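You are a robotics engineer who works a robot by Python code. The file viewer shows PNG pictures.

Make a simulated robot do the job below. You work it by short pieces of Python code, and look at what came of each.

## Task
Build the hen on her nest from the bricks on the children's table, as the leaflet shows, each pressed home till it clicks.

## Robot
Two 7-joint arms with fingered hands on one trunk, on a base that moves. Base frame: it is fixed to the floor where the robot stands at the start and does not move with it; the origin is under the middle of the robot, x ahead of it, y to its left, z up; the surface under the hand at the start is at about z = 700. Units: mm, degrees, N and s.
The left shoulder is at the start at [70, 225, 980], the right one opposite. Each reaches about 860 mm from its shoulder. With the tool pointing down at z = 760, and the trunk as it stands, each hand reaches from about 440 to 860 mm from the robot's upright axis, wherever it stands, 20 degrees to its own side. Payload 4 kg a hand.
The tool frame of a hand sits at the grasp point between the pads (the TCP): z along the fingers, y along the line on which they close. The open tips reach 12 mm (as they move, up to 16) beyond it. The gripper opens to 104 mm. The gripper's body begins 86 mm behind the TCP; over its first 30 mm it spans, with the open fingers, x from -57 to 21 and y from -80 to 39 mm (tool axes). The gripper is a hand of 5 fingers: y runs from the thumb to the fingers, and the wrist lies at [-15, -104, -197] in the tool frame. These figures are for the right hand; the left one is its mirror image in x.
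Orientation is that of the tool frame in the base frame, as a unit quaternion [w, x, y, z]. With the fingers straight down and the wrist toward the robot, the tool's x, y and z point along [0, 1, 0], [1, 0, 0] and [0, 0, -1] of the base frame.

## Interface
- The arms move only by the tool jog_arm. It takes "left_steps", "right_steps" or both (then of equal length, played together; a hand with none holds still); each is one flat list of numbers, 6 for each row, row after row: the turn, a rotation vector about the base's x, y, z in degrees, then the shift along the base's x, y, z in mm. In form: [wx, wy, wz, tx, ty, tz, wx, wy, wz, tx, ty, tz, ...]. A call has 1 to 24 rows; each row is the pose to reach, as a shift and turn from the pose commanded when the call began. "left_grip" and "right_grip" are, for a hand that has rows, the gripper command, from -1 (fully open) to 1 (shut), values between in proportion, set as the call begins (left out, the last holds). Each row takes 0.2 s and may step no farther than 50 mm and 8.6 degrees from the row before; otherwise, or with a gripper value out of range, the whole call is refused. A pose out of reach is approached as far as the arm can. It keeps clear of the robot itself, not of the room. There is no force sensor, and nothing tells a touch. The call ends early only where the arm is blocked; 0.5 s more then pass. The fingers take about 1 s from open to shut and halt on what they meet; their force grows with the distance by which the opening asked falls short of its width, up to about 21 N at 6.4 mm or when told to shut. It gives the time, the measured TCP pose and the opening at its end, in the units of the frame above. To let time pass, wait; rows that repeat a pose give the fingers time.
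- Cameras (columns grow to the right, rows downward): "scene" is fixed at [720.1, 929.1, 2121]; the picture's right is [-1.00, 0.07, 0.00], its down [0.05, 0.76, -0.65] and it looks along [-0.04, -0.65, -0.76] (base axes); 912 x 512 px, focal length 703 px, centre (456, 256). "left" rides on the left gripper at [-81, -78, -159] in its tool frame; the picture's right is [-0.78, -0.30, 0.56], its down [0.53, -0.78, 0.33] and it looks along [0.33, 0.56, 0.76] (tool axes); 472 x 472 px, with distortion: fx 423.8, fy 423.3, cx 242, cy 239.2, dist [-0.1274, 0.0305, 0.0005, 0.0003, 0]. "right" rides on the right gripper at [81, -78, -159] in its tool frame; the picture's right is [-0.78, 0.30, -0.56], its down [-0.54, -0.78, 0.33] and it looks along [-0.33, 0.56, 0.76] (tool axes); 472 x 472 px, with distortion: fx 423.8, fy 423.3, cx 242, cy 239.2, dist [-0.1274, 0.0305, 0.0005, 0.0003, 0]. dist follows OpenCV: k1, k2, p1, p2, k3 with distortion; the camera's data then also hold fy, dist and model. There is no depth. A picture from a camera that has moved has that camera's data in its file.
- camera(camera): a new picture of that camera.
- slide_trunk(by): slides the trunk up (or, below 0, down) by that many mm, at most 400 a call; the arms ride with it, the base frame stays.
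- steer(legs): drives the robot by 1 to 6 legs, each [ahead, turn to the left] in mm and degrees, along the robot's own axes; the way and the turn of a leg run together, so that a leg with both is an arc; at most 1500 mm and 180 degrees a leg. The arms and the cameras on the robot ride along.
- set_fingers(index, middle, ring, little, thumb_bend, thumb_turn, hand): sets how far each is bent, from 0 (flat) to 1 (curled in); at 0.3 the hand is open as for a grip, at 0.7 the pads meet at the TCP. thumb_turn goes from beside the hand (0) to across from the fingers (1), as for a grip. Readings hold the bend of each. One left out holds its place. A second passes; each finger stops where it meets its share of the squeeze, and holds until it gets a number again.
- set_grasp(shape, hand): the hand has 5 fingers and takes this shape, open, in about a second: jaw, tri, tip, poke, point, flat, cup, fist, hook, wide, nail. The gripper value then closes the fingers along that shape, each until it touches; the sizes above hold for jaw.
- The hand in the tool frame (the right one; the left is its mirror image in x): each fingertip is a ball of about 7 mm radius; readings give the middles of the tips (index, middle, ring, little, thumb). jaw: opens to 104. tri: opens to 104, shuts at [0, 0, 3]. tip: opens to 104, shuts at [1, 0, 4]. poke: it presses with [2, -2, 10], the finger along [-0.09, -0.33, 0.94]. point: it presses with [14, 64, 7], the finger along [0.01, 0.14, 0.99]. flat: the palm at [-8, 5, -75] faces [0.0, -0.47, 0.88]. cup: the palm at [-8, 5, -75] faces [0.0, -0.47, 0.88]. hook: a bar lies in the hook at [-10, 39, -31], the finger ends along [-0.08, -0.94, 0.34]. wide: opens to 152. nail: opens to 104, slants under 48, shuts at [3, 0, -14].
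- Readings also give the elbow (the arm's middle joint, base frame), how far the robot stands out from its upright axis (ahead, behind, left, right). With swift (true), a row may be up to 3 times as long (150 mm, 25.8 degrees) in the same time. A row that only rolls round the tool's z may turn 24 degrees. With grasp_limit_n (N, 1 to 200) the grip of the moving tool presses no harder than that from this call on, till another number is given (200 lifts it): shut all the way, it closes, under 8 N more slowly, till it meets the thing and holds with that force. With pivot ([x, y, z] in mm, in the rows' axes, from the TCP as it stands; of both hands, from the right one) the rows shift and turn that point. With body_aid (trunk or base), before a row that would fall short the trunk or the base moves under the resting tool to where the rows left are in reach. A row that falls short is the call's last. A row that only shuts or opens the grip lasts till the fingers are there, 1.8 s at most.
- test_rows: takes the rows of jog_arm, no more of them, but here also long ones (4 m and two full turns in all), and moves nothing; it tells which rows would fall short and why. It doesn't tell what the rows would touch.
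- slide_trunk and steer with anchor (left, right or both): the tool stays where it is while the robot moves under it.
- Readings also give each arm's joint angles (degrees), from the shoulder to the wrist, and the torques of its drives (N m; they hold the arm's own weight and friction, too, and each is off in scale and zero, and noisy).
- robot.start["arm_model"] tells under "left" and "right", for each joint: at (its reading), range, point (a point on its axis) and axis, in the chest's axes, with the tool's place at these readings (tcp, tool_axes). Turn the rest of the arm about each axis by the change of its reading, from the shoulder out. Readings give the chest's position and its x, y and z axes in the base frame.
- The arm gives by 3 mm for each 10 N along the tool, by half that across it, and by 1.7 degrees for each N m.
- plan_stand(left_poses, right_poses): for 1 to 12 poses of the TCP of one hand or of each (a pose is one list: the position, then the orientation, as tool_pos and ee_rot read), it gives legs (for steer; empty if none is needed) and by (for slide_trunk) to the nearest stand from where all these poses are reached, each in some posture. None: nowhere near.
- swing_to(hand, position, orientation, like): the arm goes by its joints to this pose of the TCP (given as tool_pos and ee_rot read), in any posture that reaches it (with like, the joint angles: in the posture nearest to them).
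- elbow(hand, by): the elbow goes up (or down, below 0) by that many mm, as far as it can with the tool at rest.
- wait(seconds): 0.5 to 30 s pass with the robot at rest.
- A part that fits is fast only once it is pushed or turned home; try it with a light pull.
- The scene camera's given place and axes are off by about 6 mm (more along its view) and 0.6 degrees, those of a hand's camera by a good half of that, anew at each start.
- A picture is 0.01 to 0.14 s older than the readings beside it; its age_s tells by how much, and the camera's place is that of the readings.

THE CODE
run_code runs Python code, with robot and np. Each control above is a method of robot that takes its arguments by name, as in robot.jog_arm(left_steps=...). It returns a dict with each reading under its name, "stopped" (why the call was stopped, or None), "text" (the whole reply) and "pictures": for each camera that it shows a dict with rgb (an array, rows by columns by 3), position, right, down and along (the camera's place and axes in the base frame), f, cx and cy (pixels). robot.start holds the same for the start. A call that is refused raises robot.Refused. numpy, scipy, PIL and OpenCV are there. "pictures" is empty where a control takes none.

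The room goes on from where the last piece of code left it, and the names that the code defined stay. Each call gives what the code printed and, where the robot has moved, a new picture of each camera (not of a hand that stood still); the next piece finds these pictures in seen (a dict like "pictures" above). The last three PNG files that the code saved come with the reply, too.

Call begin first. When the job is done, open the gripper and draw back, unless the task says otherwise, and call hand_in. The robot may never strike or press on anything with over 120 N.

Request:
begin()

```text
The code runs in /workdir/runs/start0.
time: 0.0
left_tool_pos: [555.6, 237.8, 951.4]
left_ee_rot: [0.0, 0.707, 0.707, -0.001]
left_width: 103.8
left_shape: jaw
left_bend: [0.3, 0.3, 0.3, 0.3, 0.3, 0.97]
left_fingertips: [[-6.5, 58.3, 2.9], [11.7, 58.7, 3.8], [28.0, 60.6, -0.6], [42.9, 57.0, -19.1], [-0.1, -58.9, 1.8]]
left_joint angles: [71.4, 36.1, -29.3, 105.7, 50.8, -115.2, 36.7]
left_joint torques: [16.09, 2.88, 6.28, 1.84, -0.4, 0.81, 0.01]
left_elbow: [330.8, 412.3, 908.4]
right_tool_pos: [555.6, -260.1, 910.0]
right_ee_rot: [-0.001, 0.707, 0.707, 0.0]
right_width: 103.6
right_shape: jaw
right_bend: [0.3, 0.3, 0.3, 0.3, 0.3, 0.97]
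right_fingertips: [[5.1, 58.3, 2.7], [-10.5, 59.1, 3.9], [-27.9, 58.9, -0.2], [-43.2, 56.9, -18.4], [0.2, -58.6, 2.2]]
right_joint angles: [60.2, 34.4, -20.1, 108.6, 43.4, -115.1, 29.7]
right_joint torques: [13.12, 3.73, 5.3, 3.3, -0.13, 0.38, -0.04]
right_elbow: [320.5, -405.8, 857.1]
trunk travel left (down, up): [-475.0, 465.0]
robot x, y, heading: [1.0, -1.7, 0.1]
stands out: [633.0, 270.0, 491.0, 483.0]
chest position: [-0.3, 0.4, 980.6]
chest axes: [[1.0, 0.0, -0.0002], [0.0, 1.0, 0.0], [0.0002, 0.0, 1.0]]
at 0 s; pictures: scene, right, left
```

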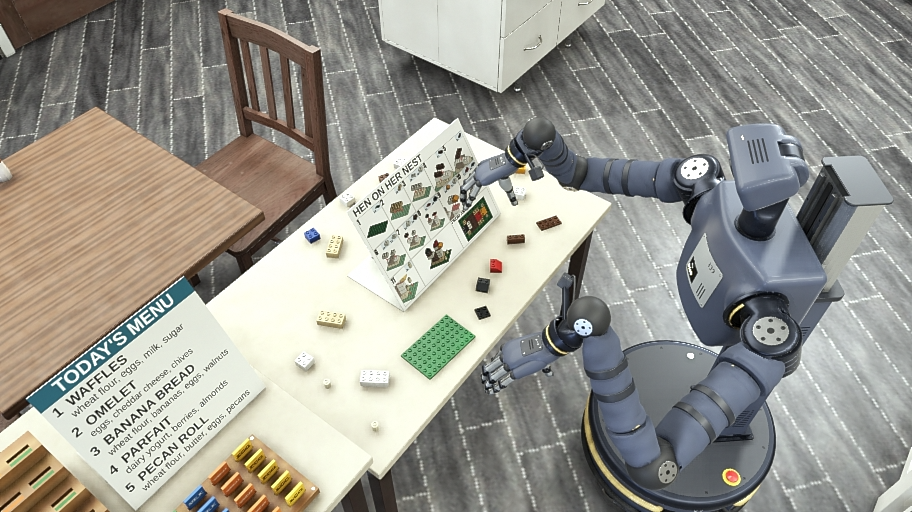

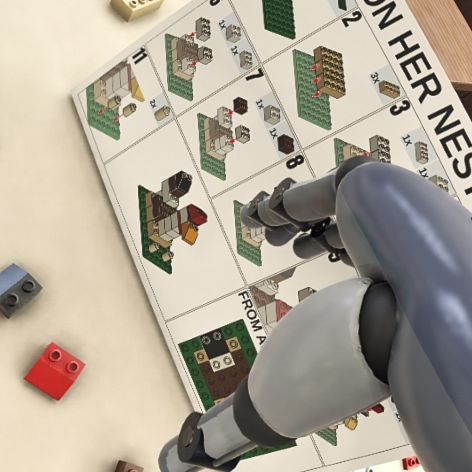

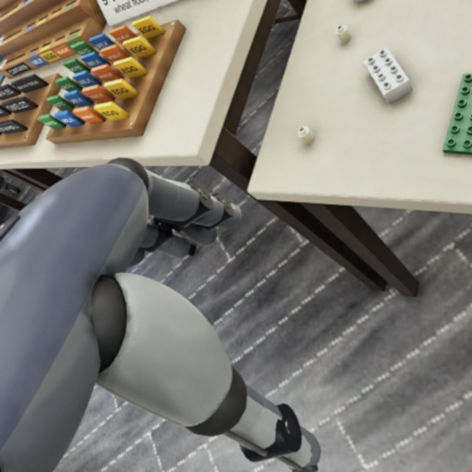

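```python
import cv2, json
from PIL import Image
print(robot.start.keys())
for k,v in robot.start.items():
    if k not in ('pictures','text'): print(k, v)
for c,p in robot.start['pictures'].items():
    print(c, {k:v for k,v in p.items() if k!='rgb'})
sc=robot.start['pictures']['scene']['rgb']
im=Image.fromarray(sc).crop((260,100,630,480)).resize((1480,1520),Image.LANCZOS); im.save('s0.png')
im=Image.fromarray(robot.start['pictures']['right']['rgb']).resize((1416,1416),Image.LANCZOS).rotate(90); im.save('r0.png')
```

```text
dict_keys(['stopped', 'text', 'time', 'left_tool_pos', 'left_ee_rot', 'left_width', 'left_shape', 'left_bend', 'left_fingertips', 'left_joint angles', 'left_joint torques', 'left_elbow', 'right_tool_pos', 'right_ee_rot', 'right_width', 'right_shape', 'right_bend', 'right_fingertips', 'right_joint angles', 'right_joint torques', 'right_elbow', 'trunk travel left (down, up)', 'robot x, y, heading', 'stands out', 'chest position', 'chest axes', 'pictures', 'arm_model'])
stopped None
time 0.0
left_tool_pos [555.6, 237.8, 951.4]
left_ee_rot [0.0, 0.707, 0.707, -0.001]
left_width 103.8
left_shape jaw
left_bend [0.3, 0.3, 0.3, 0.3, 0.3, 0.97]
left_fingertips [[-6.5, 58.3, 2.9], [11.7, 58.7, 3.8], [28.0, 60.6, -0.6], [42.9, 57.0, -19.1], [-0.1, -58.9, 1.8]]
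left_joint angles [71.4, 36.1, -29.3, 105.7, 50.8, -115.2, 36.7]
left_joint torques [16.09, 2.88, 6.28, 1.84, -0.4, 0.81, 0.01]
left_elbow [330.8, 412.3, 908.4]
right_tool_pos [555.6, -260.1, 910.0]
right_ee_rot [-0.001, 0.707, 0.707, 0.0]
right_width 103.6
right_shape jaw
right_bend [0.3, 0.3, 0.3, 0.3, 0.3, 0.97]
right_fingertips [[5.1, 58.3, 2.7], [-10.5, 59.1, 3.9], [-27.9, 58.9, -0.2], [-43.2, 56.9, -18.4], [0.2, -58.6, 2.2]]
right_joint angles [60.2, 34.4, -20.1, 108.6, 43.4, -115.1, 29.7]
right_joint torques [13.12, 3.73, 5.3, 3.3, -0.13, 0.38, -0.04]
right_elbow [320.5, -405.8, 857.1]
trunk travel left (down, up) [-475.0, 465.0]
robot x, y, heading [1.0, -1.7, 0.1]
stands out [633.0, 270.0, 491.0, 483.0]
chest position [-0.3, 0.4, 980.6]
chest axes [[1.0, 0.0, -0.0002], [0.0, 1.0, 0.0], [0.0002, 0.0, 1.0]]
arm_model {'left': {'at': [71.42, 36.14, -29.34, 105.71, 50.76, -115.17, 36.68], 'range': [[-66.0, 170.0], [-23.0, 147.0], [-147.0, 147.0], [2.0, 144.0], [-164.0, 164.0], [-115.0, 115.0], [-172.0, 172.0]], 'point': [[69.8, 155.0, 0.1], [69.8, 225.0, 0.1], [145.6, 283.4, -25.4], [333.5, 411.7, -70.1], [383.3, 367.3, 5.9], [451.5, 253.3, 169.6], [484.7, 253.3, 125.7]], 'axis': [[0.0, -1.0, 0.0], [0.3185, 0.0, 0.9479], [-0.7655, -0.5898, 0.2572], [0.3313, -0.7039, -0.6283], [-0.3237, 0.5407, -0.7765], [-0.4769, -0.802, -0.3596], [-0.6019, -0.0001, 0.7985]], 'slides': [False, False, False, False, False, False, False], 'tcp': [556.0, 238.3, -27.6], 'tool_axes': [[-0.0001, 1.0, 0.0001], [1.0, 0.0001, 0.0002], [0.0002, 0.0001, -1.0]]}, 'right': {'at': [60.25, 34.36, -20.13, 108.62, 43.44, -115.11, 29.73], 'range': [[-66.0, 170.0], [-23.0, 147.0], [-147.0, 147.0], [2.0, 144.0], [-164.0, 164.0], [-115.0, 115.0], [-172.0, 172.0]], 'point': [[69.8, -155.0, 0.1], [69.8, -225.0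, 0.1], [140.8, -280.9, -40.5], [319.1, -405.6, -120.7], [373.6, -369.9, -43.3], [452.1, -275.1, 127.9], [485.2, -275.1, 84.0]], 'axis': [[0.0, -1.0, 0.0], [-0.4961, 0.0, -0.8683], [0.7168, -0.5643, -0.4096], [-0.2894, -0.7751, 0.5616], [0.3723, 0.4494, 0.8121], [0.3962, -0.8682, 0.2988], [0.602, -0.0001, -0.7985]], 'slides': [False, False, False, False, False, False, False], 'tcp': [556.6, -260.2, -69.4], 'tool_axes': [[-0.0003, 1.0, -0.0003], [1.0, 0.0003, 0.0002], [0.0002, -0.0003, -1.0]]}}
scene {'position': array([ 720.1,  929.1, 2121. ]), 'right': array([-0.9976,  0.069 ,  0.    ]), 'down': array([ 0.0523,  0.7559, -0.6526]), 'along': array([-0.045 , -0.651 , -0.7577]), 'f': 703.4, 'cx': 456.0, 'cy': 256.0, 'age_s': 0.092}
right {'position': array([ 477.3, -179.4, 1068.5]), 'right': array([ 0.2956, -0.7766,  0.5563]), 'down': array([-0.7777, -0.5337, -0.332 ]), 'along': array([ 0.5548, -0.3345, -0.7618]), 'f': 423.8, 'cx': 242.0, 'cy': 239.2, 'fy': 423.3, 'dist': array([-0.1274,  0.0305,  0.0005,  0.0003,  0.    ]), 'model': 'radial', 'age_s': 0.043}
left {'position': array([ 478.5,  155. , 1109.8]), 'right': array([-0.2951, -0.7768, -0.5563]), 'down': array([-0.7775,  0.5337, -0.3328]), 'along': array([ 0.5554,  0.3342, -0.7615]), 'f': 423.8, 'cx': 242.0, 'cy': 239.2, 'fy': 423.3, 'dist': array([-0.1274,  0.0305,  0.0005,  0.0003,  0.    ]), 'model': 'radial', 'age_s': 0.03}
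at 0 s; pictures: s0.png, r0.png
```

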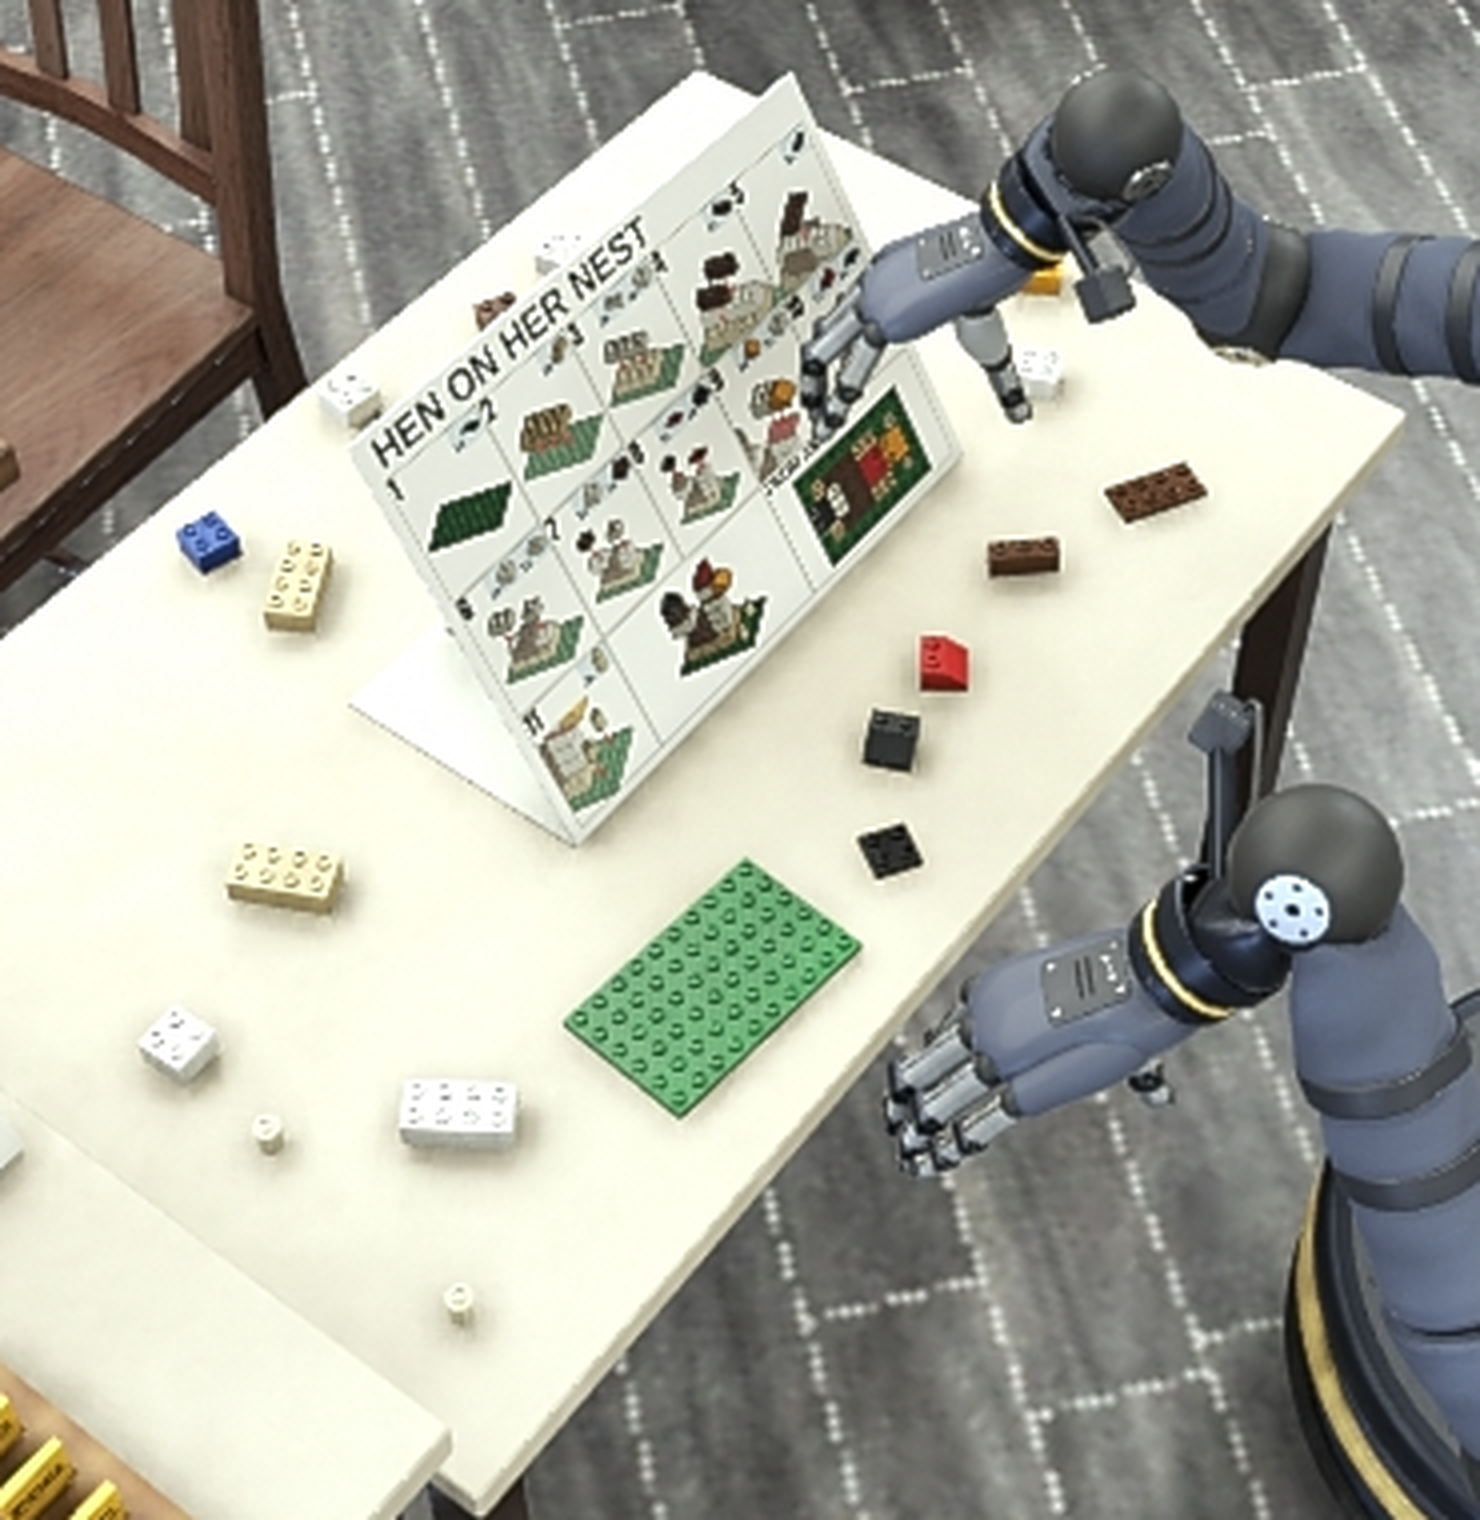

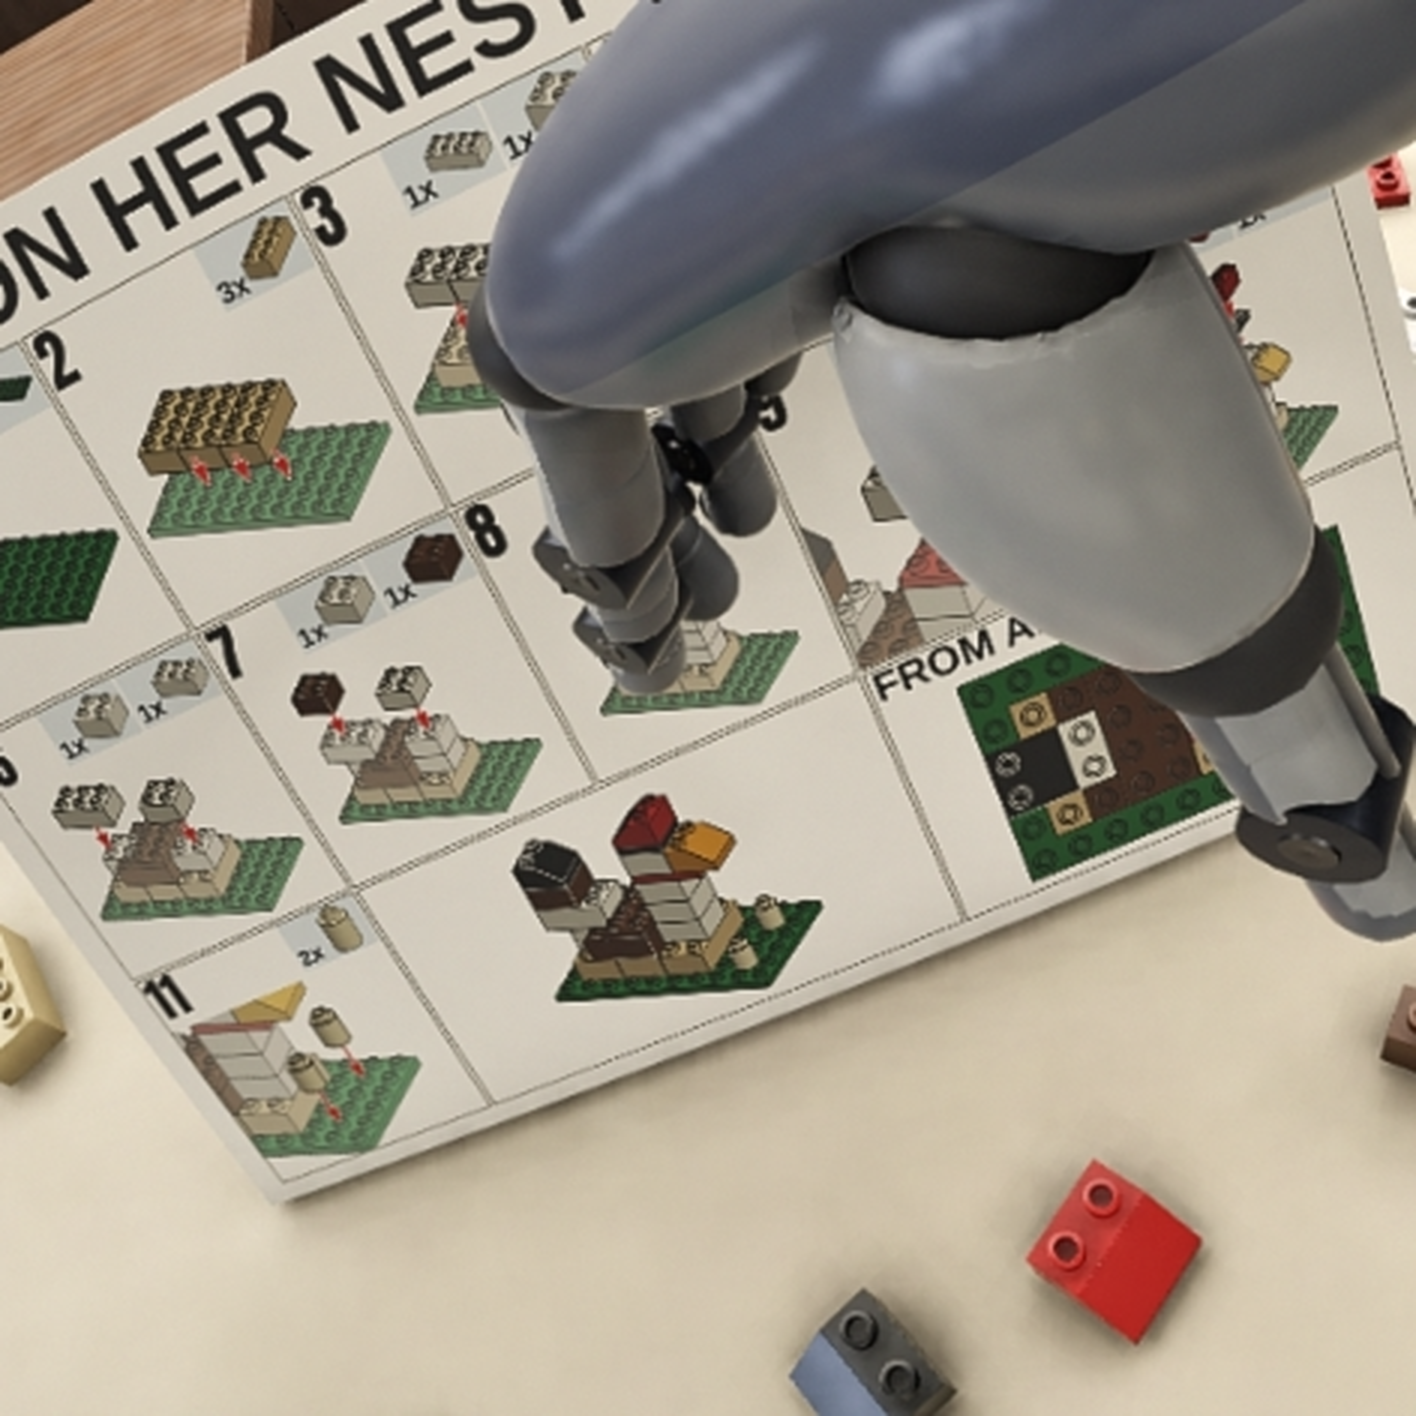

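```python
import time
from scipy.spatial.transform import Rotation as Rot
np.set_printoptions(precision=2,suppress=True,linewidth=160)
def camR(p): return np.array([p['right'],p['down'],p['along']]).T  # cam->base
def Kmat(p): return np.array([[p['f'],0,p['cx']],[0,p.get('fy',p['f']),p['cy']],[0,0,1.]])
def Dist(p): return np.array(p.get('dist',np.zeros(5)),float)
def ray(p,uv):
    uv=np.array(uv,float).reshape(-1,1,2)
    n=cv2.undistortPointsIter(uv,Kmat(p),Dist(p),None,None,(cv2.TERM_CRITERIA_COUNT|cv2.TERM_CRITERIA_EPS,50,1e-9)).reshape(-1,2)
    d=np.c_[n,np.ones(len(n))]@camR(p).T
    return d/np.linalg.norm(d,axis=1)[:,None]
def back(p,uv,z):
    d=ray(p,uv); o=np.array(p['position'])
    t=(z-o[2])/d[:,2]
    return o+d*t[:,None]
def proj(p,P):
    P=np.array(P,float).reshape(-1,3)
    c=(P-np.array(p['position']))@camR(p)
    x=c[:,0]/c[:,2]; y=c[:,1]/c[:,2]
    k1,k2,p1,p2,k3=Dist(p); r2=x*x+y*y
    f=1+k1*r2+k2*r2*r2+k3*r2**3
    xd=x*f+2*p1*x*y+p2*(r2+2*x*x); yd=y*f+p1*(r2+2*y*y)+2*p2*x*y
    return np.c_[p['f']*xd+p['cx'],p.get('fy',p['f'])*yd+p['cy']]
def tri(ps,uvs):
    A=np.zeros((3,3));b=np.zeros(3)
    for p,uv in zip(ps,uvs):
        d=ray(p,uv)[0]; M=np.eye(3)-np.outer(d,d); A+=M; b+=M@np.array(p['position'])
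    X=np.linalg.solve(A,b)
    return X,[float(np.linalg.norm(proj(p,X)[0]-uv)) for p,uv in zip(ps,uvs)]
S0=robot.start['pictures']['scene']; R0=robot.start['pictures']['right']; L0=robot.start['pictures']['left']
def s0(u,v): return (260+u/4-0.375,100+v/4-0.375)
print(tri([S0,R0],[s0(578,848),(71,95)]))
print(tri([S0,L0],[s0(480,1505),(249,192)]))
print(tri([S0,L0],[s0(680,1115),(444,152)]))
print(tri([S0,L0],[s0(458,1295),(304,130)]))
pts={'plate1':(748,858),'plate2':(862,945),'plate3':(680,1115),'plate4':(565,1022),'tabA':(480,1505),'tabB':(1403,412),'tabC':(700,70),'leafL':(578,848),'leafR':(962,460),'leafback':(350,707),
'blackpl':(890,850),'blackslope':(892,740),'red':(944,665),'brown':(1023,555),'brownpl':(1156,492),'white':(1040,375),'tan1':(285,880),'tan2':(298,588),'blue':(210,545),'white2':(180,1048),'white24':(460,1115),'egg1':(268,1137),'egg2':(459,1305),'whiteb':(350,400),'whiteb2':(560,255),'brownb':(495,310)}
for k,v in pts.items(): print(k,back(S0,s0(*v),700)[0])
```

```text
(array([ 773.53, -107.99,  707.18]), [2.098207232847373, 5.201956654371056])
(array([838.37, 303.01, 695.36]), [0.11686710276940011, 0.16891168993115643])
(array([721.03,  84.67, 707.1 ]), [1.2651382034719152, 2.8792498943836597])
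(array([847.53, 195.24, 720.28]), [0.6380695215330933, 1.1397866432545765])
plate1 [ 672.16 -102.92  700.  ]
plate2 [607.03 -33.18 700.  ]
plate3 [722.56  77.58 700.  ]
plate4 [787.92   9.46 700.  ]
tabA [837.82 305.25 700.  ]
tabB [ 182.52 -461.87  700.  ]
tabC [ 663.58 -883.91  700.  ]
leafL [ 777.53 -117.92  700.  ]
leafR [ 501.5  -436.23  700.  ]
leafback [ 923.07 -241.55  700.  ]
blackpl [ 583.44 -102.95  700.  ]
blackslope [ 574.   -189.98  700.  ]
red [ 533.94 -250.34  700.  ]
brown [ 469.92 -343.86  700.  ]
brownpl [ 370.4  -396.18  700.  ]
white [ 435.95 -517.21  700.  ]
tan1 [ 958.79 -105.95  700.  ]
tan2 [ 961.33 -347.77  700.  ]
blue [1023.05 -391.36  700.  ]
white2 [1014.93   11.86  700.  ]
white24 [849.78  68.78 700.  ]
egg1 [960.08  75.74 700.  ]
egg2 [849.57 189.41 700.  ]
whiteb [ 932.06 -525.88  700.  ]
whiteb2 [ 779.47 -670.23  700.  ]
brownb [ 828.33 -613.06  700.  ]
at 0 s; pictures: none, as the robot has not moved
```

```python
r=robot.slide_trunk(by=200); print(r['text'])
r=robot.steer(legs=[[0,-40.5]]); print(r['text'])
print(r['pictures'].keys())
```

```text
time: 3.1
left_tool_pos: [558.1, 238.9, 1150.4]
left_ee_rot: [-0.001, 0.707, 0.707, -0.001]
left_width: 103.8
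left_shape: jaw
left_bend: [0.3, 0.3, 0.3, 0.3, 0.3, 0.97]
left_fingertips: [[-6.5, 58.3, 2.9], [11.7, 58.7, 3.8], [28.0, 60.6, -0.6], [42.9, 57.0, -19.1], [-0.1, -58.9, 1.8]]
left_joint angles: [71.4, 36.1, -29.3, 105.6, 50.7, -115.1, 36.6]
left_joint torques: [17.05, 2.58, 6.68, 1.63, -0.35, 0.67, -0.01]
left_elbow: [333.7, 411.2, 1105.9]
right_tool_pos: [556.4, -259.7, 1109.2]
right_ee_rot: [-0.001, 0.707, 0.707, 0.0]
right_width: 103.6
right_shape: jaw
right_bend: [0.3, 0.3, 0.3, 0.3, 0.3, 0.97]
right_fingertips: [[5.1, 58.3, 2.7], [-10.5, 59.1, 3.9], [-27.9, 58.9, -0.2], [-43.2, 56.9, -18.4], [0.2, -58.6, 2.2]]
right_joint angles: [60.2, 34.4, -20.1, 108.7, 43.4, -115.1, 29.7]
right_joint torques: [13.69, 3.28, 5.28, 3.29, -0.09, 0.28, -0.02]
right_elbow: [319.8, -406.0, 1058.6]
trunk travel left (down, up): [-675.0, 265.0]
robot x, y, heading: [1.0, -1.7, 0.1]
stands out: [633.0, 270.0, 491.0, 483.0]
chest position: [0.7, 0.1, 1179.7]
chest axes: [[1.0, 0.0, -0.0006], [0.0, 1.0, 0.0001], [0.0006, -0.0001, 1.0]]
time: 5.7
left_tool_pos: [577.6, -177.6, 1150.8]
left_ee_rot: [0.001, 0.907, 0.421, 0.0]
left_width: 103.8
left_shape: jaw
left_bend: [0.3, 0.3, 0.3, 0.3, 0.3, 0.97]
left_fingertips: [[-6.5, 58.3, 2.9], [11.7, 58.7, 3.8], [28.0, 60.6, -0.6], [42.9, 57.0, -19.1], [-0.1, -58.9, 1.8]]
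left_joint angles: [71.4, 36.1, -29.3, 105.7, 50.8, -115.3, 36.7]
left_joint torques: [16.7, 3.22, 6.47, 2.14, -0.29, 0.68, 0.01]
left_elbow: [520.5, 96.3, 1111.9]
right_tool_pos: [257.6, -558.5, 1109.8]
right_ee_rot: [0.0, 0.906, 0.423, 0.0]
right_width: 103.6
right_shape: jaw
right_bend: [0.3, 0.3, 0.3, 0.3, 0.3, 0.97]
right_fingertips: [[5.1, 58.3, 2.7], [-10.5, 59.1, 3.9], [-27.9, 58.9, -0.2], [-43.2, 56.9, -18.4], [0.2, -58.6, 2.2]]
right_joint angles: [60.3, 34.4, -20.1, 108.6, 43.4, -115.2, 29.7]
right_joint torques: [12.67, 4.07, 5.23, 3.61, -0.1, 0.36, -0.07]
right_elbow: [-17.1, -516.0, 1060.8]
trunk travel left (down, up): [-675.0, 265.0]
robot x, y, heading: [-2.0, -1.8, -40.2]
stands out: [633.0, 270.0, 491.0, 484.0]
chest position: [-0.3, 0.1, 1178.3]
chest axes: [[0.7643, -0.6449, -0.0002], [0.6449, 0.7643, 0.0005], [-0.0002, -0.0005, 1.0]]
dict_keys([])
at 6 s; pictures: scene, right, left
```

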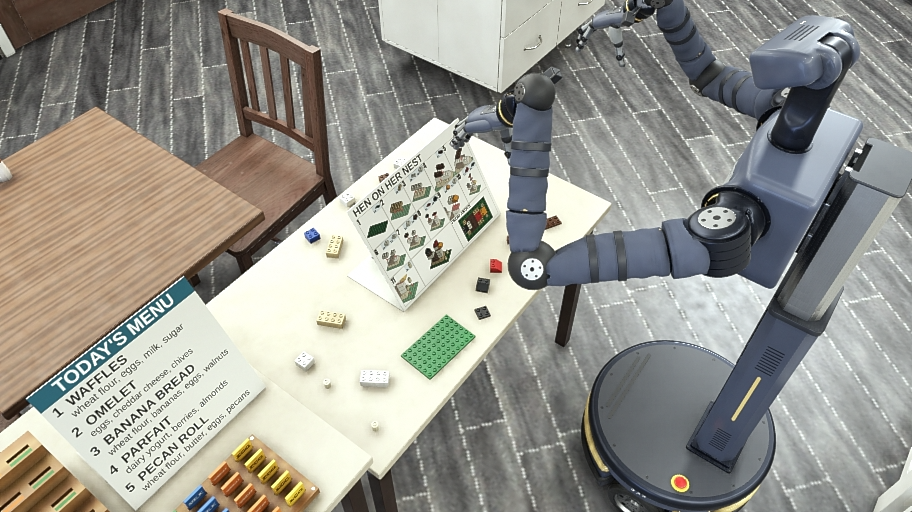

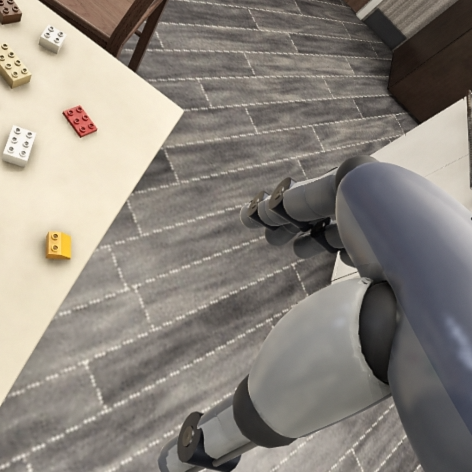

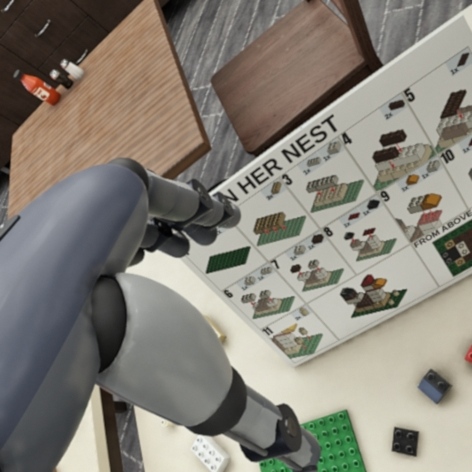

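```python
TH=np.radians(-40.5)
RT=Rot.from_euler('z',TH).as_matrix()
def T2B(P): return np.array(P,float)@RT.T
def B2T(P): return np.array(P,float)@RT
S1=seen['scene'];L1=seen['left'];R1=seen['right']
def show(name,img,box=None,scale=3,rot=0):
    im=Image.fromarray(img if isinstance(img,np.ndarray) else img['rgb'])
    if box: im=im.crop(box)
    im=im.resize((int(im.width*scale),int(im.height*scale)),Image.BICUBIC)
    if rot: im=im.rotate(rot,expand=True)
    im.save(name)
bl=back(S0,s0(578,848),704)[0]; br=back(S0,s0(962,460),704)[0]
print(B2T(bl),B2T(br),np.linalg.norm(bl-br))
e=(br-bl)/np.linalg.norm(br-bl)
for b,uv in ((bl,s0(352,450)),(br,s0(790,72))):
    d=ray(S0,uv)[0]; o=S0['position']; t=(b-o)@e/(d@e); X=o+t*d
    print(B2T(X), np.linalg.norm(X-b))
for k,v in pts.items(): print(k,B2T(back(S0,s0(*v),705)[0]))
show('a.png',L1,scale=3)
```

```text
[665.78 417.44 704.  ] [662.62  -2.7  704.  ] 420.1433229032473
[814.78 416.32 966.08] 301.47777011019167
[813.63  -3.83 971.57] 307.2467055344292
plate1 [575.73 361.14 705.  ]
plate2 [481.24 371.84 705.  ]
plate3 [497.1  530.53 705.  ]
plate4 [590.71 521.21 705.  ]
tabA [437.1  777.63 705.  ]
tabB [ 437.01 -227.72  705.  ]
tabC [1074.66 -236.19  705.  ]
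leafL [665.27 417.97 705.  ]
leafR [662.12  -1.87 705.  ]
leafback [855.57 418.48 705.  ]
blackpl [508.52 303.7  705.  ]
blackslope [557.69 231.65 705.  ]
red [566.4  159.99 705.  ]
brown [578.41  47.69 705.  ]
brownpl [536.85 -56.36 705.  ]
white [ 664.86 -105.64  705.  ]
tan1 [794.87 544.35 705.  ]
tan2 [953.3  362.76 705.  ]
blue [1028.27  369.66  705.  ]
white2 [761.17 669.95 705.  ]
white24 [599.19 606.2  705.  ]
egg1 [678.27 682.85 705.  ]
egg2 [520.97 697.47 705.  ]
whiteb [1046.38  208.86  705.  ]
whiteb2 [1024.18    0.72  705.  ]
brownb [1024.2    75.66  705.  ]
at 6 s; pictures: a.png
```

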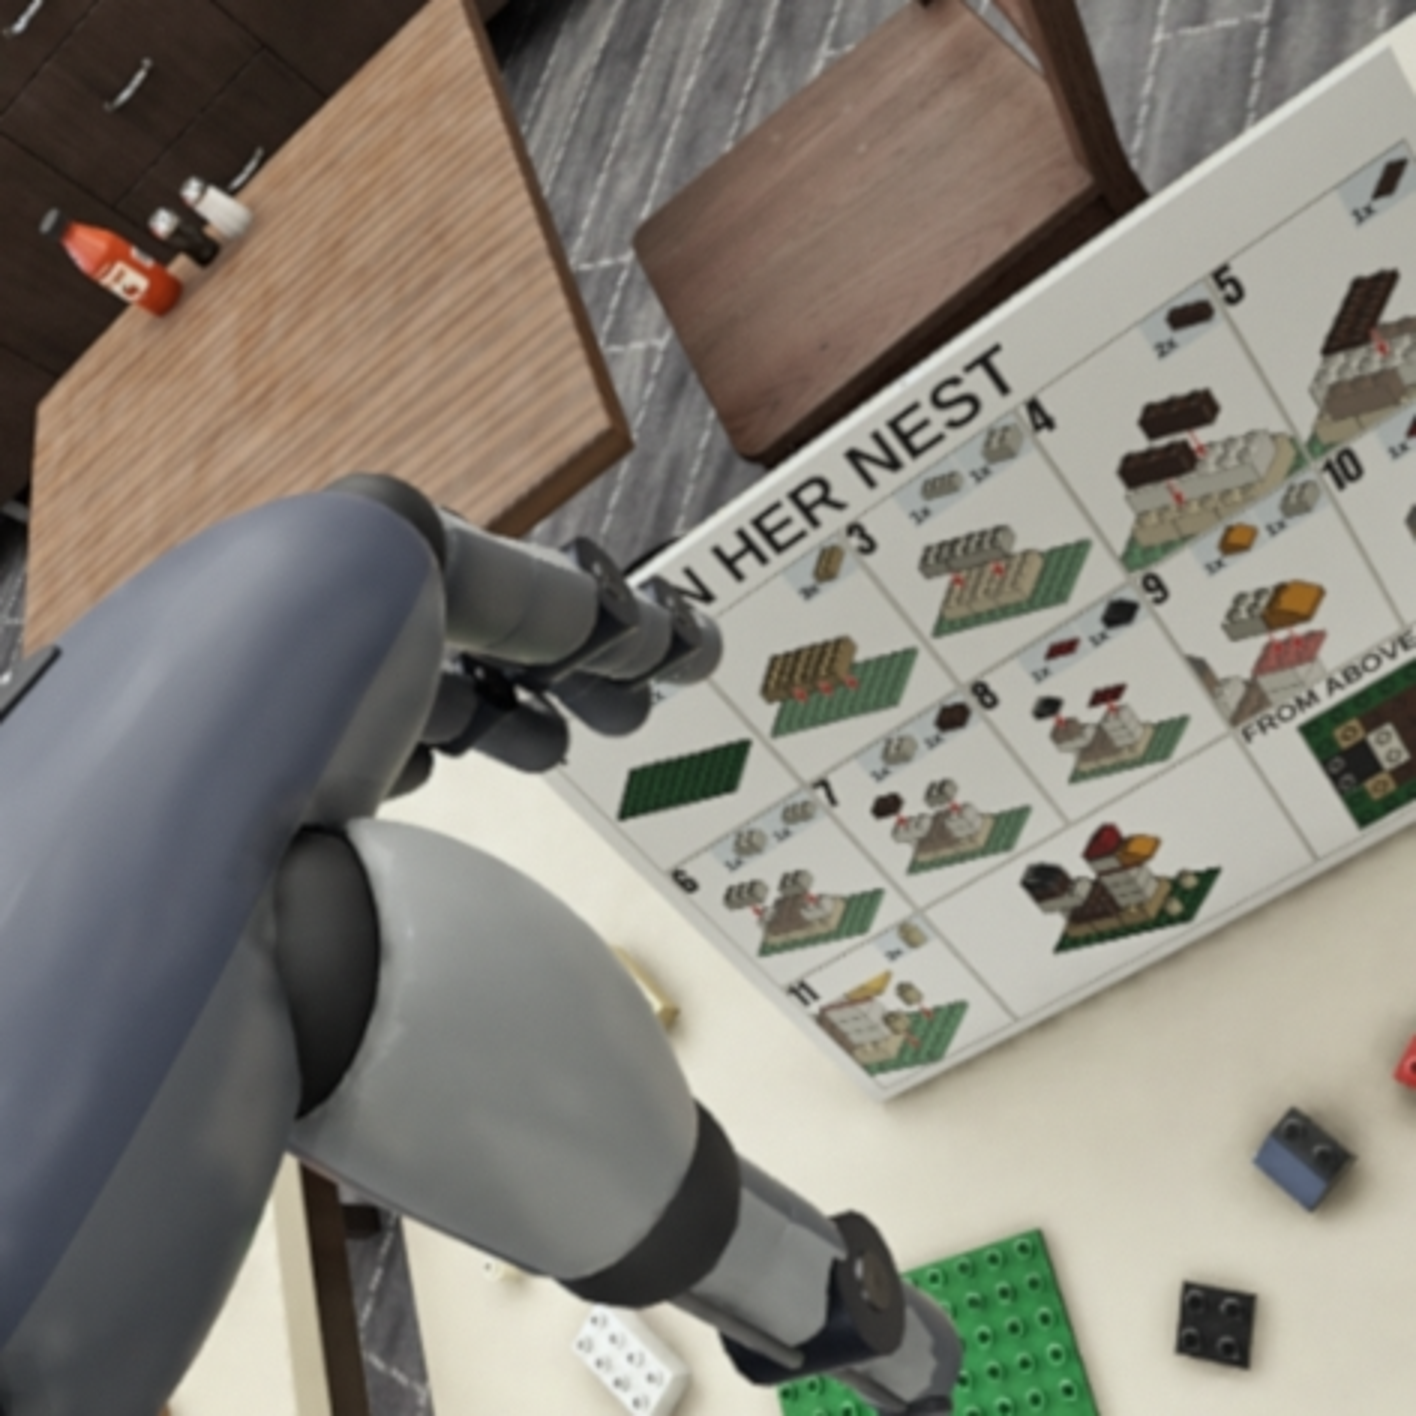

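```python
def brief(r,hands=('right',)):
    s=f"t={r['time']} stop={r['stopped']} base={r['robot x, y, heading']} chestz={r['chest position'][2]}"
    for h in hands:
        R=q2R(r[h+'_ee_rot']); 
        s+=f"\n {h}: T{np.round(B2T(r[h+'_tool_pos']),1)} ypr={np.round(R2ypr(R),1)} w={r[h+'_width']} q={r[h+'_joint angles']}"
    print(s)
def q2R(q): return Rot.from_quat([q[1],q[2],q[3],q[0]]).as_matrix()
def R2q(R):
    q=Rot.from_matrix(R).as_quat(); return [float(q[3]),float(q[0]),float(q[1]),float(q[2])]
RD=np.array([[0,1,0],[1,0,0],[0,0,-1.]]).T
def ori(yaw=0,pitch=0,roll=0):
    # table frame: yaw about z, then pitch (fingers swing forward, positive), then roll about the forward axis
    return RT@Rot.from_euler('ZYX',[yaw,-pitch,roll],degrees=True).as_matrix()@RD
def R2ypr(R):
    e=Rot.from_matrix(RT.T@R@RD.T).as_euler('ZYX',degrees=True); return np.array([e[0],-e[1],e[2]])
r=robot.steer(legs=[[0,89.7],[450,0],[0,-90]]); brief(r,('left','right')); print(B2T(list(r['robot x, y, heading'][:2])+[0]))
```

```text
t=16.1 stop=None base=[300.0, 342.9, -40.9] chestz=1179.0
 left: T[ 566.1  686.5 1152.5] ypr=[-0.6  0.   0.1] w=103.8 q=[71.5, 36.1, -29.3, 105.7, 50.7, -115.3, 36.6]
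 right: T[ 558.4  188.5 1110.1] ypr=[-0.6 -0.   0. ] w=103.6 q=[60.2, 34.4, -20.1, 108.6, 43.4, -115.1, 29.7]
[  5.43 455.58   0.  ]
at 16 s; pictures: scene, right, left
```

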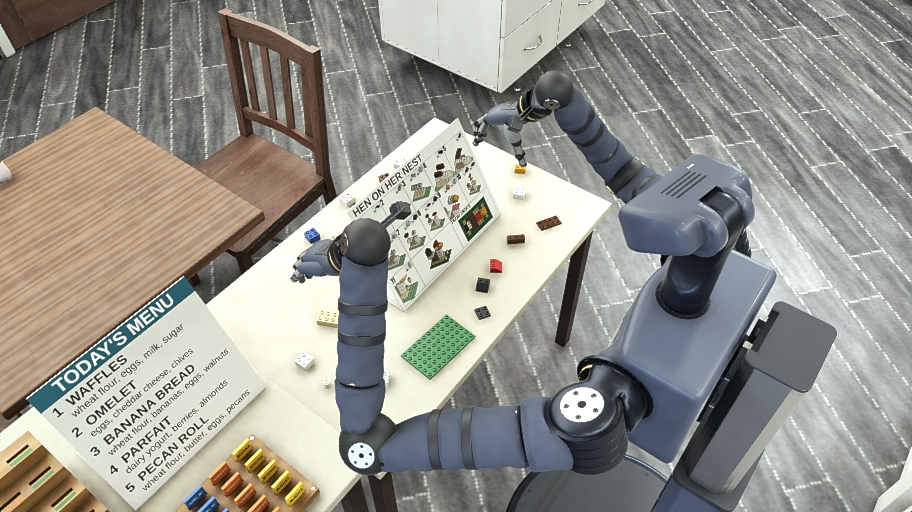

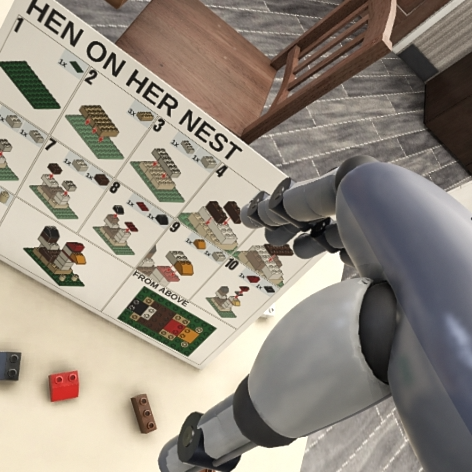

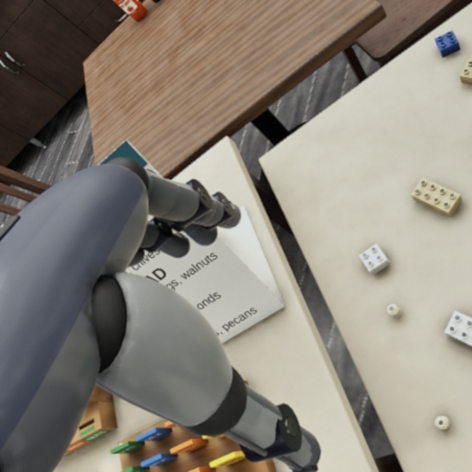

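```python
CMD={}
LAST={'r':r}
def sync(h,r=None):
    r=r or LAST['r']; CMD[h]=[np.array(r[h+'_tool_pos'],float),q2R(r[h+'_ee_rot'])]
sync('left');sync('right')
def mkrows(h,way,step=45,astep=8):
    p0,R0_=CMD[h]; rows=[]; pc,Rc=p0,R0_
    for w in way:
        p=T2B(w[0]); R=w[1] if w[1] is not None else Rc
        st=w[2] if len(w)>2 else step
        rv=Rot.from_matrix(R@Rc.T).as_rotvec()
        n=max(1,int(np.ceil(np.linalg.norm(p-pc)/st-1e-6)),int(np.ceil(np.degrees(np.linalg.norm(rv))/astep-1e-6)))
        for i in range(1,n+1):
            rows.append((pc+(p-pc)*i/n,Rot.from_rotvec(rv*i/n).as_matrix()@Rc))
        pc,Rc=p,R
    return rows
def flat(h,rows):
    p0,R0_=CMD[h]; out=[]
    for p,R in rows: out+=list(np.degrees(Rot.from_matrix(R@R0_.T).as_rotvec()))+list(p-p0)
    return [float(x) for x in out]
def path(h,way,grip=None,step=45,astep=8,quiet=False,**kw):
    rows=mkrows(h,way,step,astep)
    while rows:
        ch,rows=rows[:24],rows[24:]
        a={h+'_steps':flat(h,ch)}
        if grip is not None: a[h+'_grip']=float(grip)
        r=robot.jog_arm(**a,**kw); LAST['r']=r
        CMD[h]=[ch[-1][0],ch[-1][1]]
        err=np.linalg.norm(np.array(r[h+'_tool_pos'])-ch[-1][0])
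        if r['stopped'] or err>25:
            print('STOPPED',r['stopped'],'err',err); print(r['text'][:600]); sync(h,r); brief(r,(h,)); raise RuntimeError('stopped')
    if not quiet: brief(r,(h,))
    return r
def goto(h,p,R=None,**kw): return path(h,[(p,R)],**kw)
def test(h,way):
    rows=mkrows(h,way,step=2000,astep=90)
    return robot.test_rows(**{h+'_steps':flat(h,rows)})['text']
def cur(h): return B2T(CMD[h][0])
CAMP={'right':np.array([81,-78,-159.]),'left':np.array([-81,-78,-159.])}
CAMR={}
for h,p in (('right',R0),('left',L0)):
    Rt=q2R(robot.start[h+'_ee_rot']); CAMR[h]=Rt.T@camR(p); print(h,Rt.T@(p['position']-robot.start[h+'_tool_pos']),CAMR[h].T)
def lookpos(h,R,target,uv,d):
    n=np.array([(uv[0]-242)/423.8,(uv[1]-239.2)/423.3,1]); n/=np.linalg.norm(n)
    c=T2B(target)-d*(R@CAMR[h]@n)
    return B2T(c-R@CAMP[h])
def LP(s,t): return np.array([664+0.5*t,417-s,704+0.866*t])
def snap(c='right'):
    r=robot.camera(camera=c); LAST['r']=r; return r['pictures'][c]
r=robot.set_grasp(shape='fist',hand='right'); print(r['right_fingertips'])
R=ori(0,22,0)
nL=np.array([-0.866,0,0.5])
for s,t in [(100,210),(210,210),(330,210),(330,100),(210,100),(100,100)]:
    p=lookpos('right',R,LP(s,t),(130,170),240)
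    box=np.array([[x,y,z] for x in(-58,28) for y in(-52,41) for z in(-129,-12)])
    B=p+B2T(box@R.T)
    print(p,((B-LP(0,0))@nL).min(),B[:,2].min())
print(test('right',[(lookpos('right',R,LP(s,t),(130,170),240),R) for s,t in [(100,210),(210,210),(330,210),(330,100),(210,100),(100,100)]]))
```

```text
right [  80.92  -78.52 -158.27] [[-0.78  0.29 -0.56]
 [-0.53 -0.78  0.33]
 [-0.34  0.56  0.76]]
left [ -83.02  -77.32 -158.17] [[-0.78 -0.29  0.56]
 [ 0.53 -0.78  0.33]
 [ 0.34  0.56  0.76]]
[[5.0, -5.7, -55.8], [-10.0, -7.6, -52.3], [-24.9, -10.8, -57.6], [-37.2, -9.8, -58.7], [21.6, 21.4, -19.8]]
[699.03 245.91 897.11] 50.43636010421641 888.7549164003544
[699.03 135.91 897.11] 50.43636010421651 888.7549164003544
[699.03  15.91 897.11] 50.43636010421641 888.7549164003544
[644.03  15.91 801.85] 50.43636010421652 793.4949164003544
[644.03 135.91 801.85] 50.43636010421642 793.4949164003544
[644.03 245.91 801.85] 50.43636010421652 793.4949164003544
every row is in reach
right fingertips at the last pose, as now bent (base frame): [[632.0, -211.0, 851.0], [622.0, -221.0, 848.0], [609.0, -230.0, 850.0], [600.0, -238.0, 854.0], [671.0, -224.0, 828.0]]
at 18 s; pictures: scene, right
```

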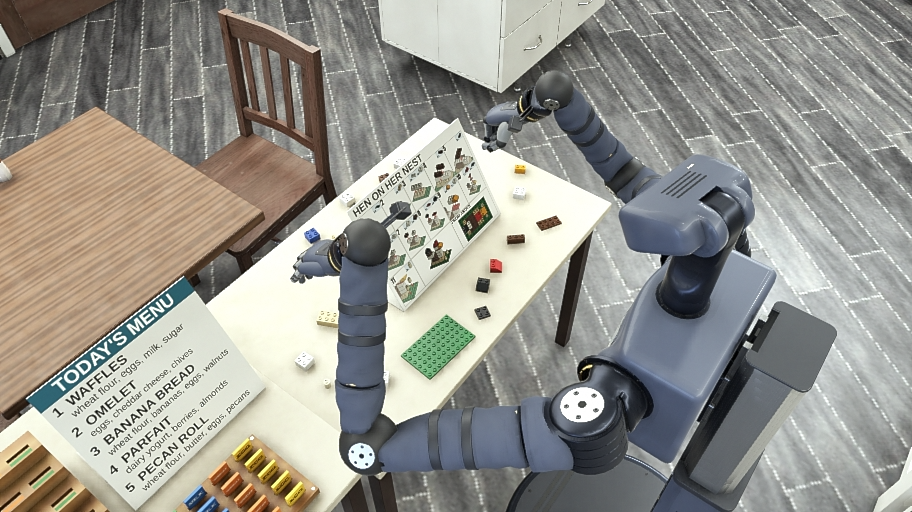

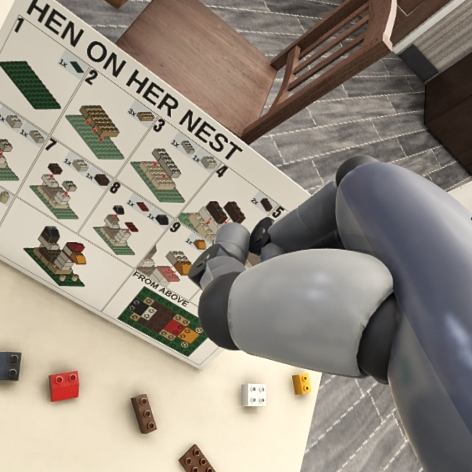

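```python
def rectify(p,fn,xr,yr,sc):
    xs=np.arange(xr[0],xr[1],np.sign(xr[1]-xr[0])/sc); ys=np.arange(yr[0],yr[1],np.sign(yr[1]-yr[0])/sc)
    X,Y=np.meshgrid(xs,ys)
    P=T2B(fn(X.ravel(),Y.ravel()))
    uv=proj(p,P).astype(np.float32)
    c=(P-np.array(p['position']))@camR(p)
    bad=(c[:,2]<=0)|(np.hypot(c[:,0],c[:,1])/np.abs(c[:,2])>1.1)
    uv[bad]=-10
    uv=uv.reshape(X.shape+(2,))
    return cv2.remap(p['rgb'],uv[...,0],uv[...,1],cv2.INTER_CUBIC)
LPf=lambda s,t: np.c_[664+0.5*t,417-s,704+0.866*t]
LV={}
R=ori(0,22,0)
goto('right',[620,220,1000],R)
for s,t in [(90,220),(210,220),(340,220),(340,130),(210,130),(90,130),(70,55),(190,55),(330,55)]:
    goto('right',lookpos('right',R,LP(s,t),(130,150),225),R,quiet=True)
    LV[(s,t)]=snap()
for i,k in enumerate([(90,220),(210,220),(340,220)]):
    s,t=k
    Image.fromarray(rectify(LV[k],LPf,(s-100,s+100),(t+60,t-70),7)).save(f'l{i}.png')
```

```text
t=18.9 stop=None base=[300.0, 342.8, -40.9] chestz=1178.9
 right: T[ 621.3  217.2 1000.2] ypr=[ 0.4 22.  -0.1] w=0.1 q=[37.7, 36.9, -26.4, 114.4, 21.1, -77.2, 35.1]
at 30 s; pictures: scene, right, l0.png, l1.png, l2.png
```

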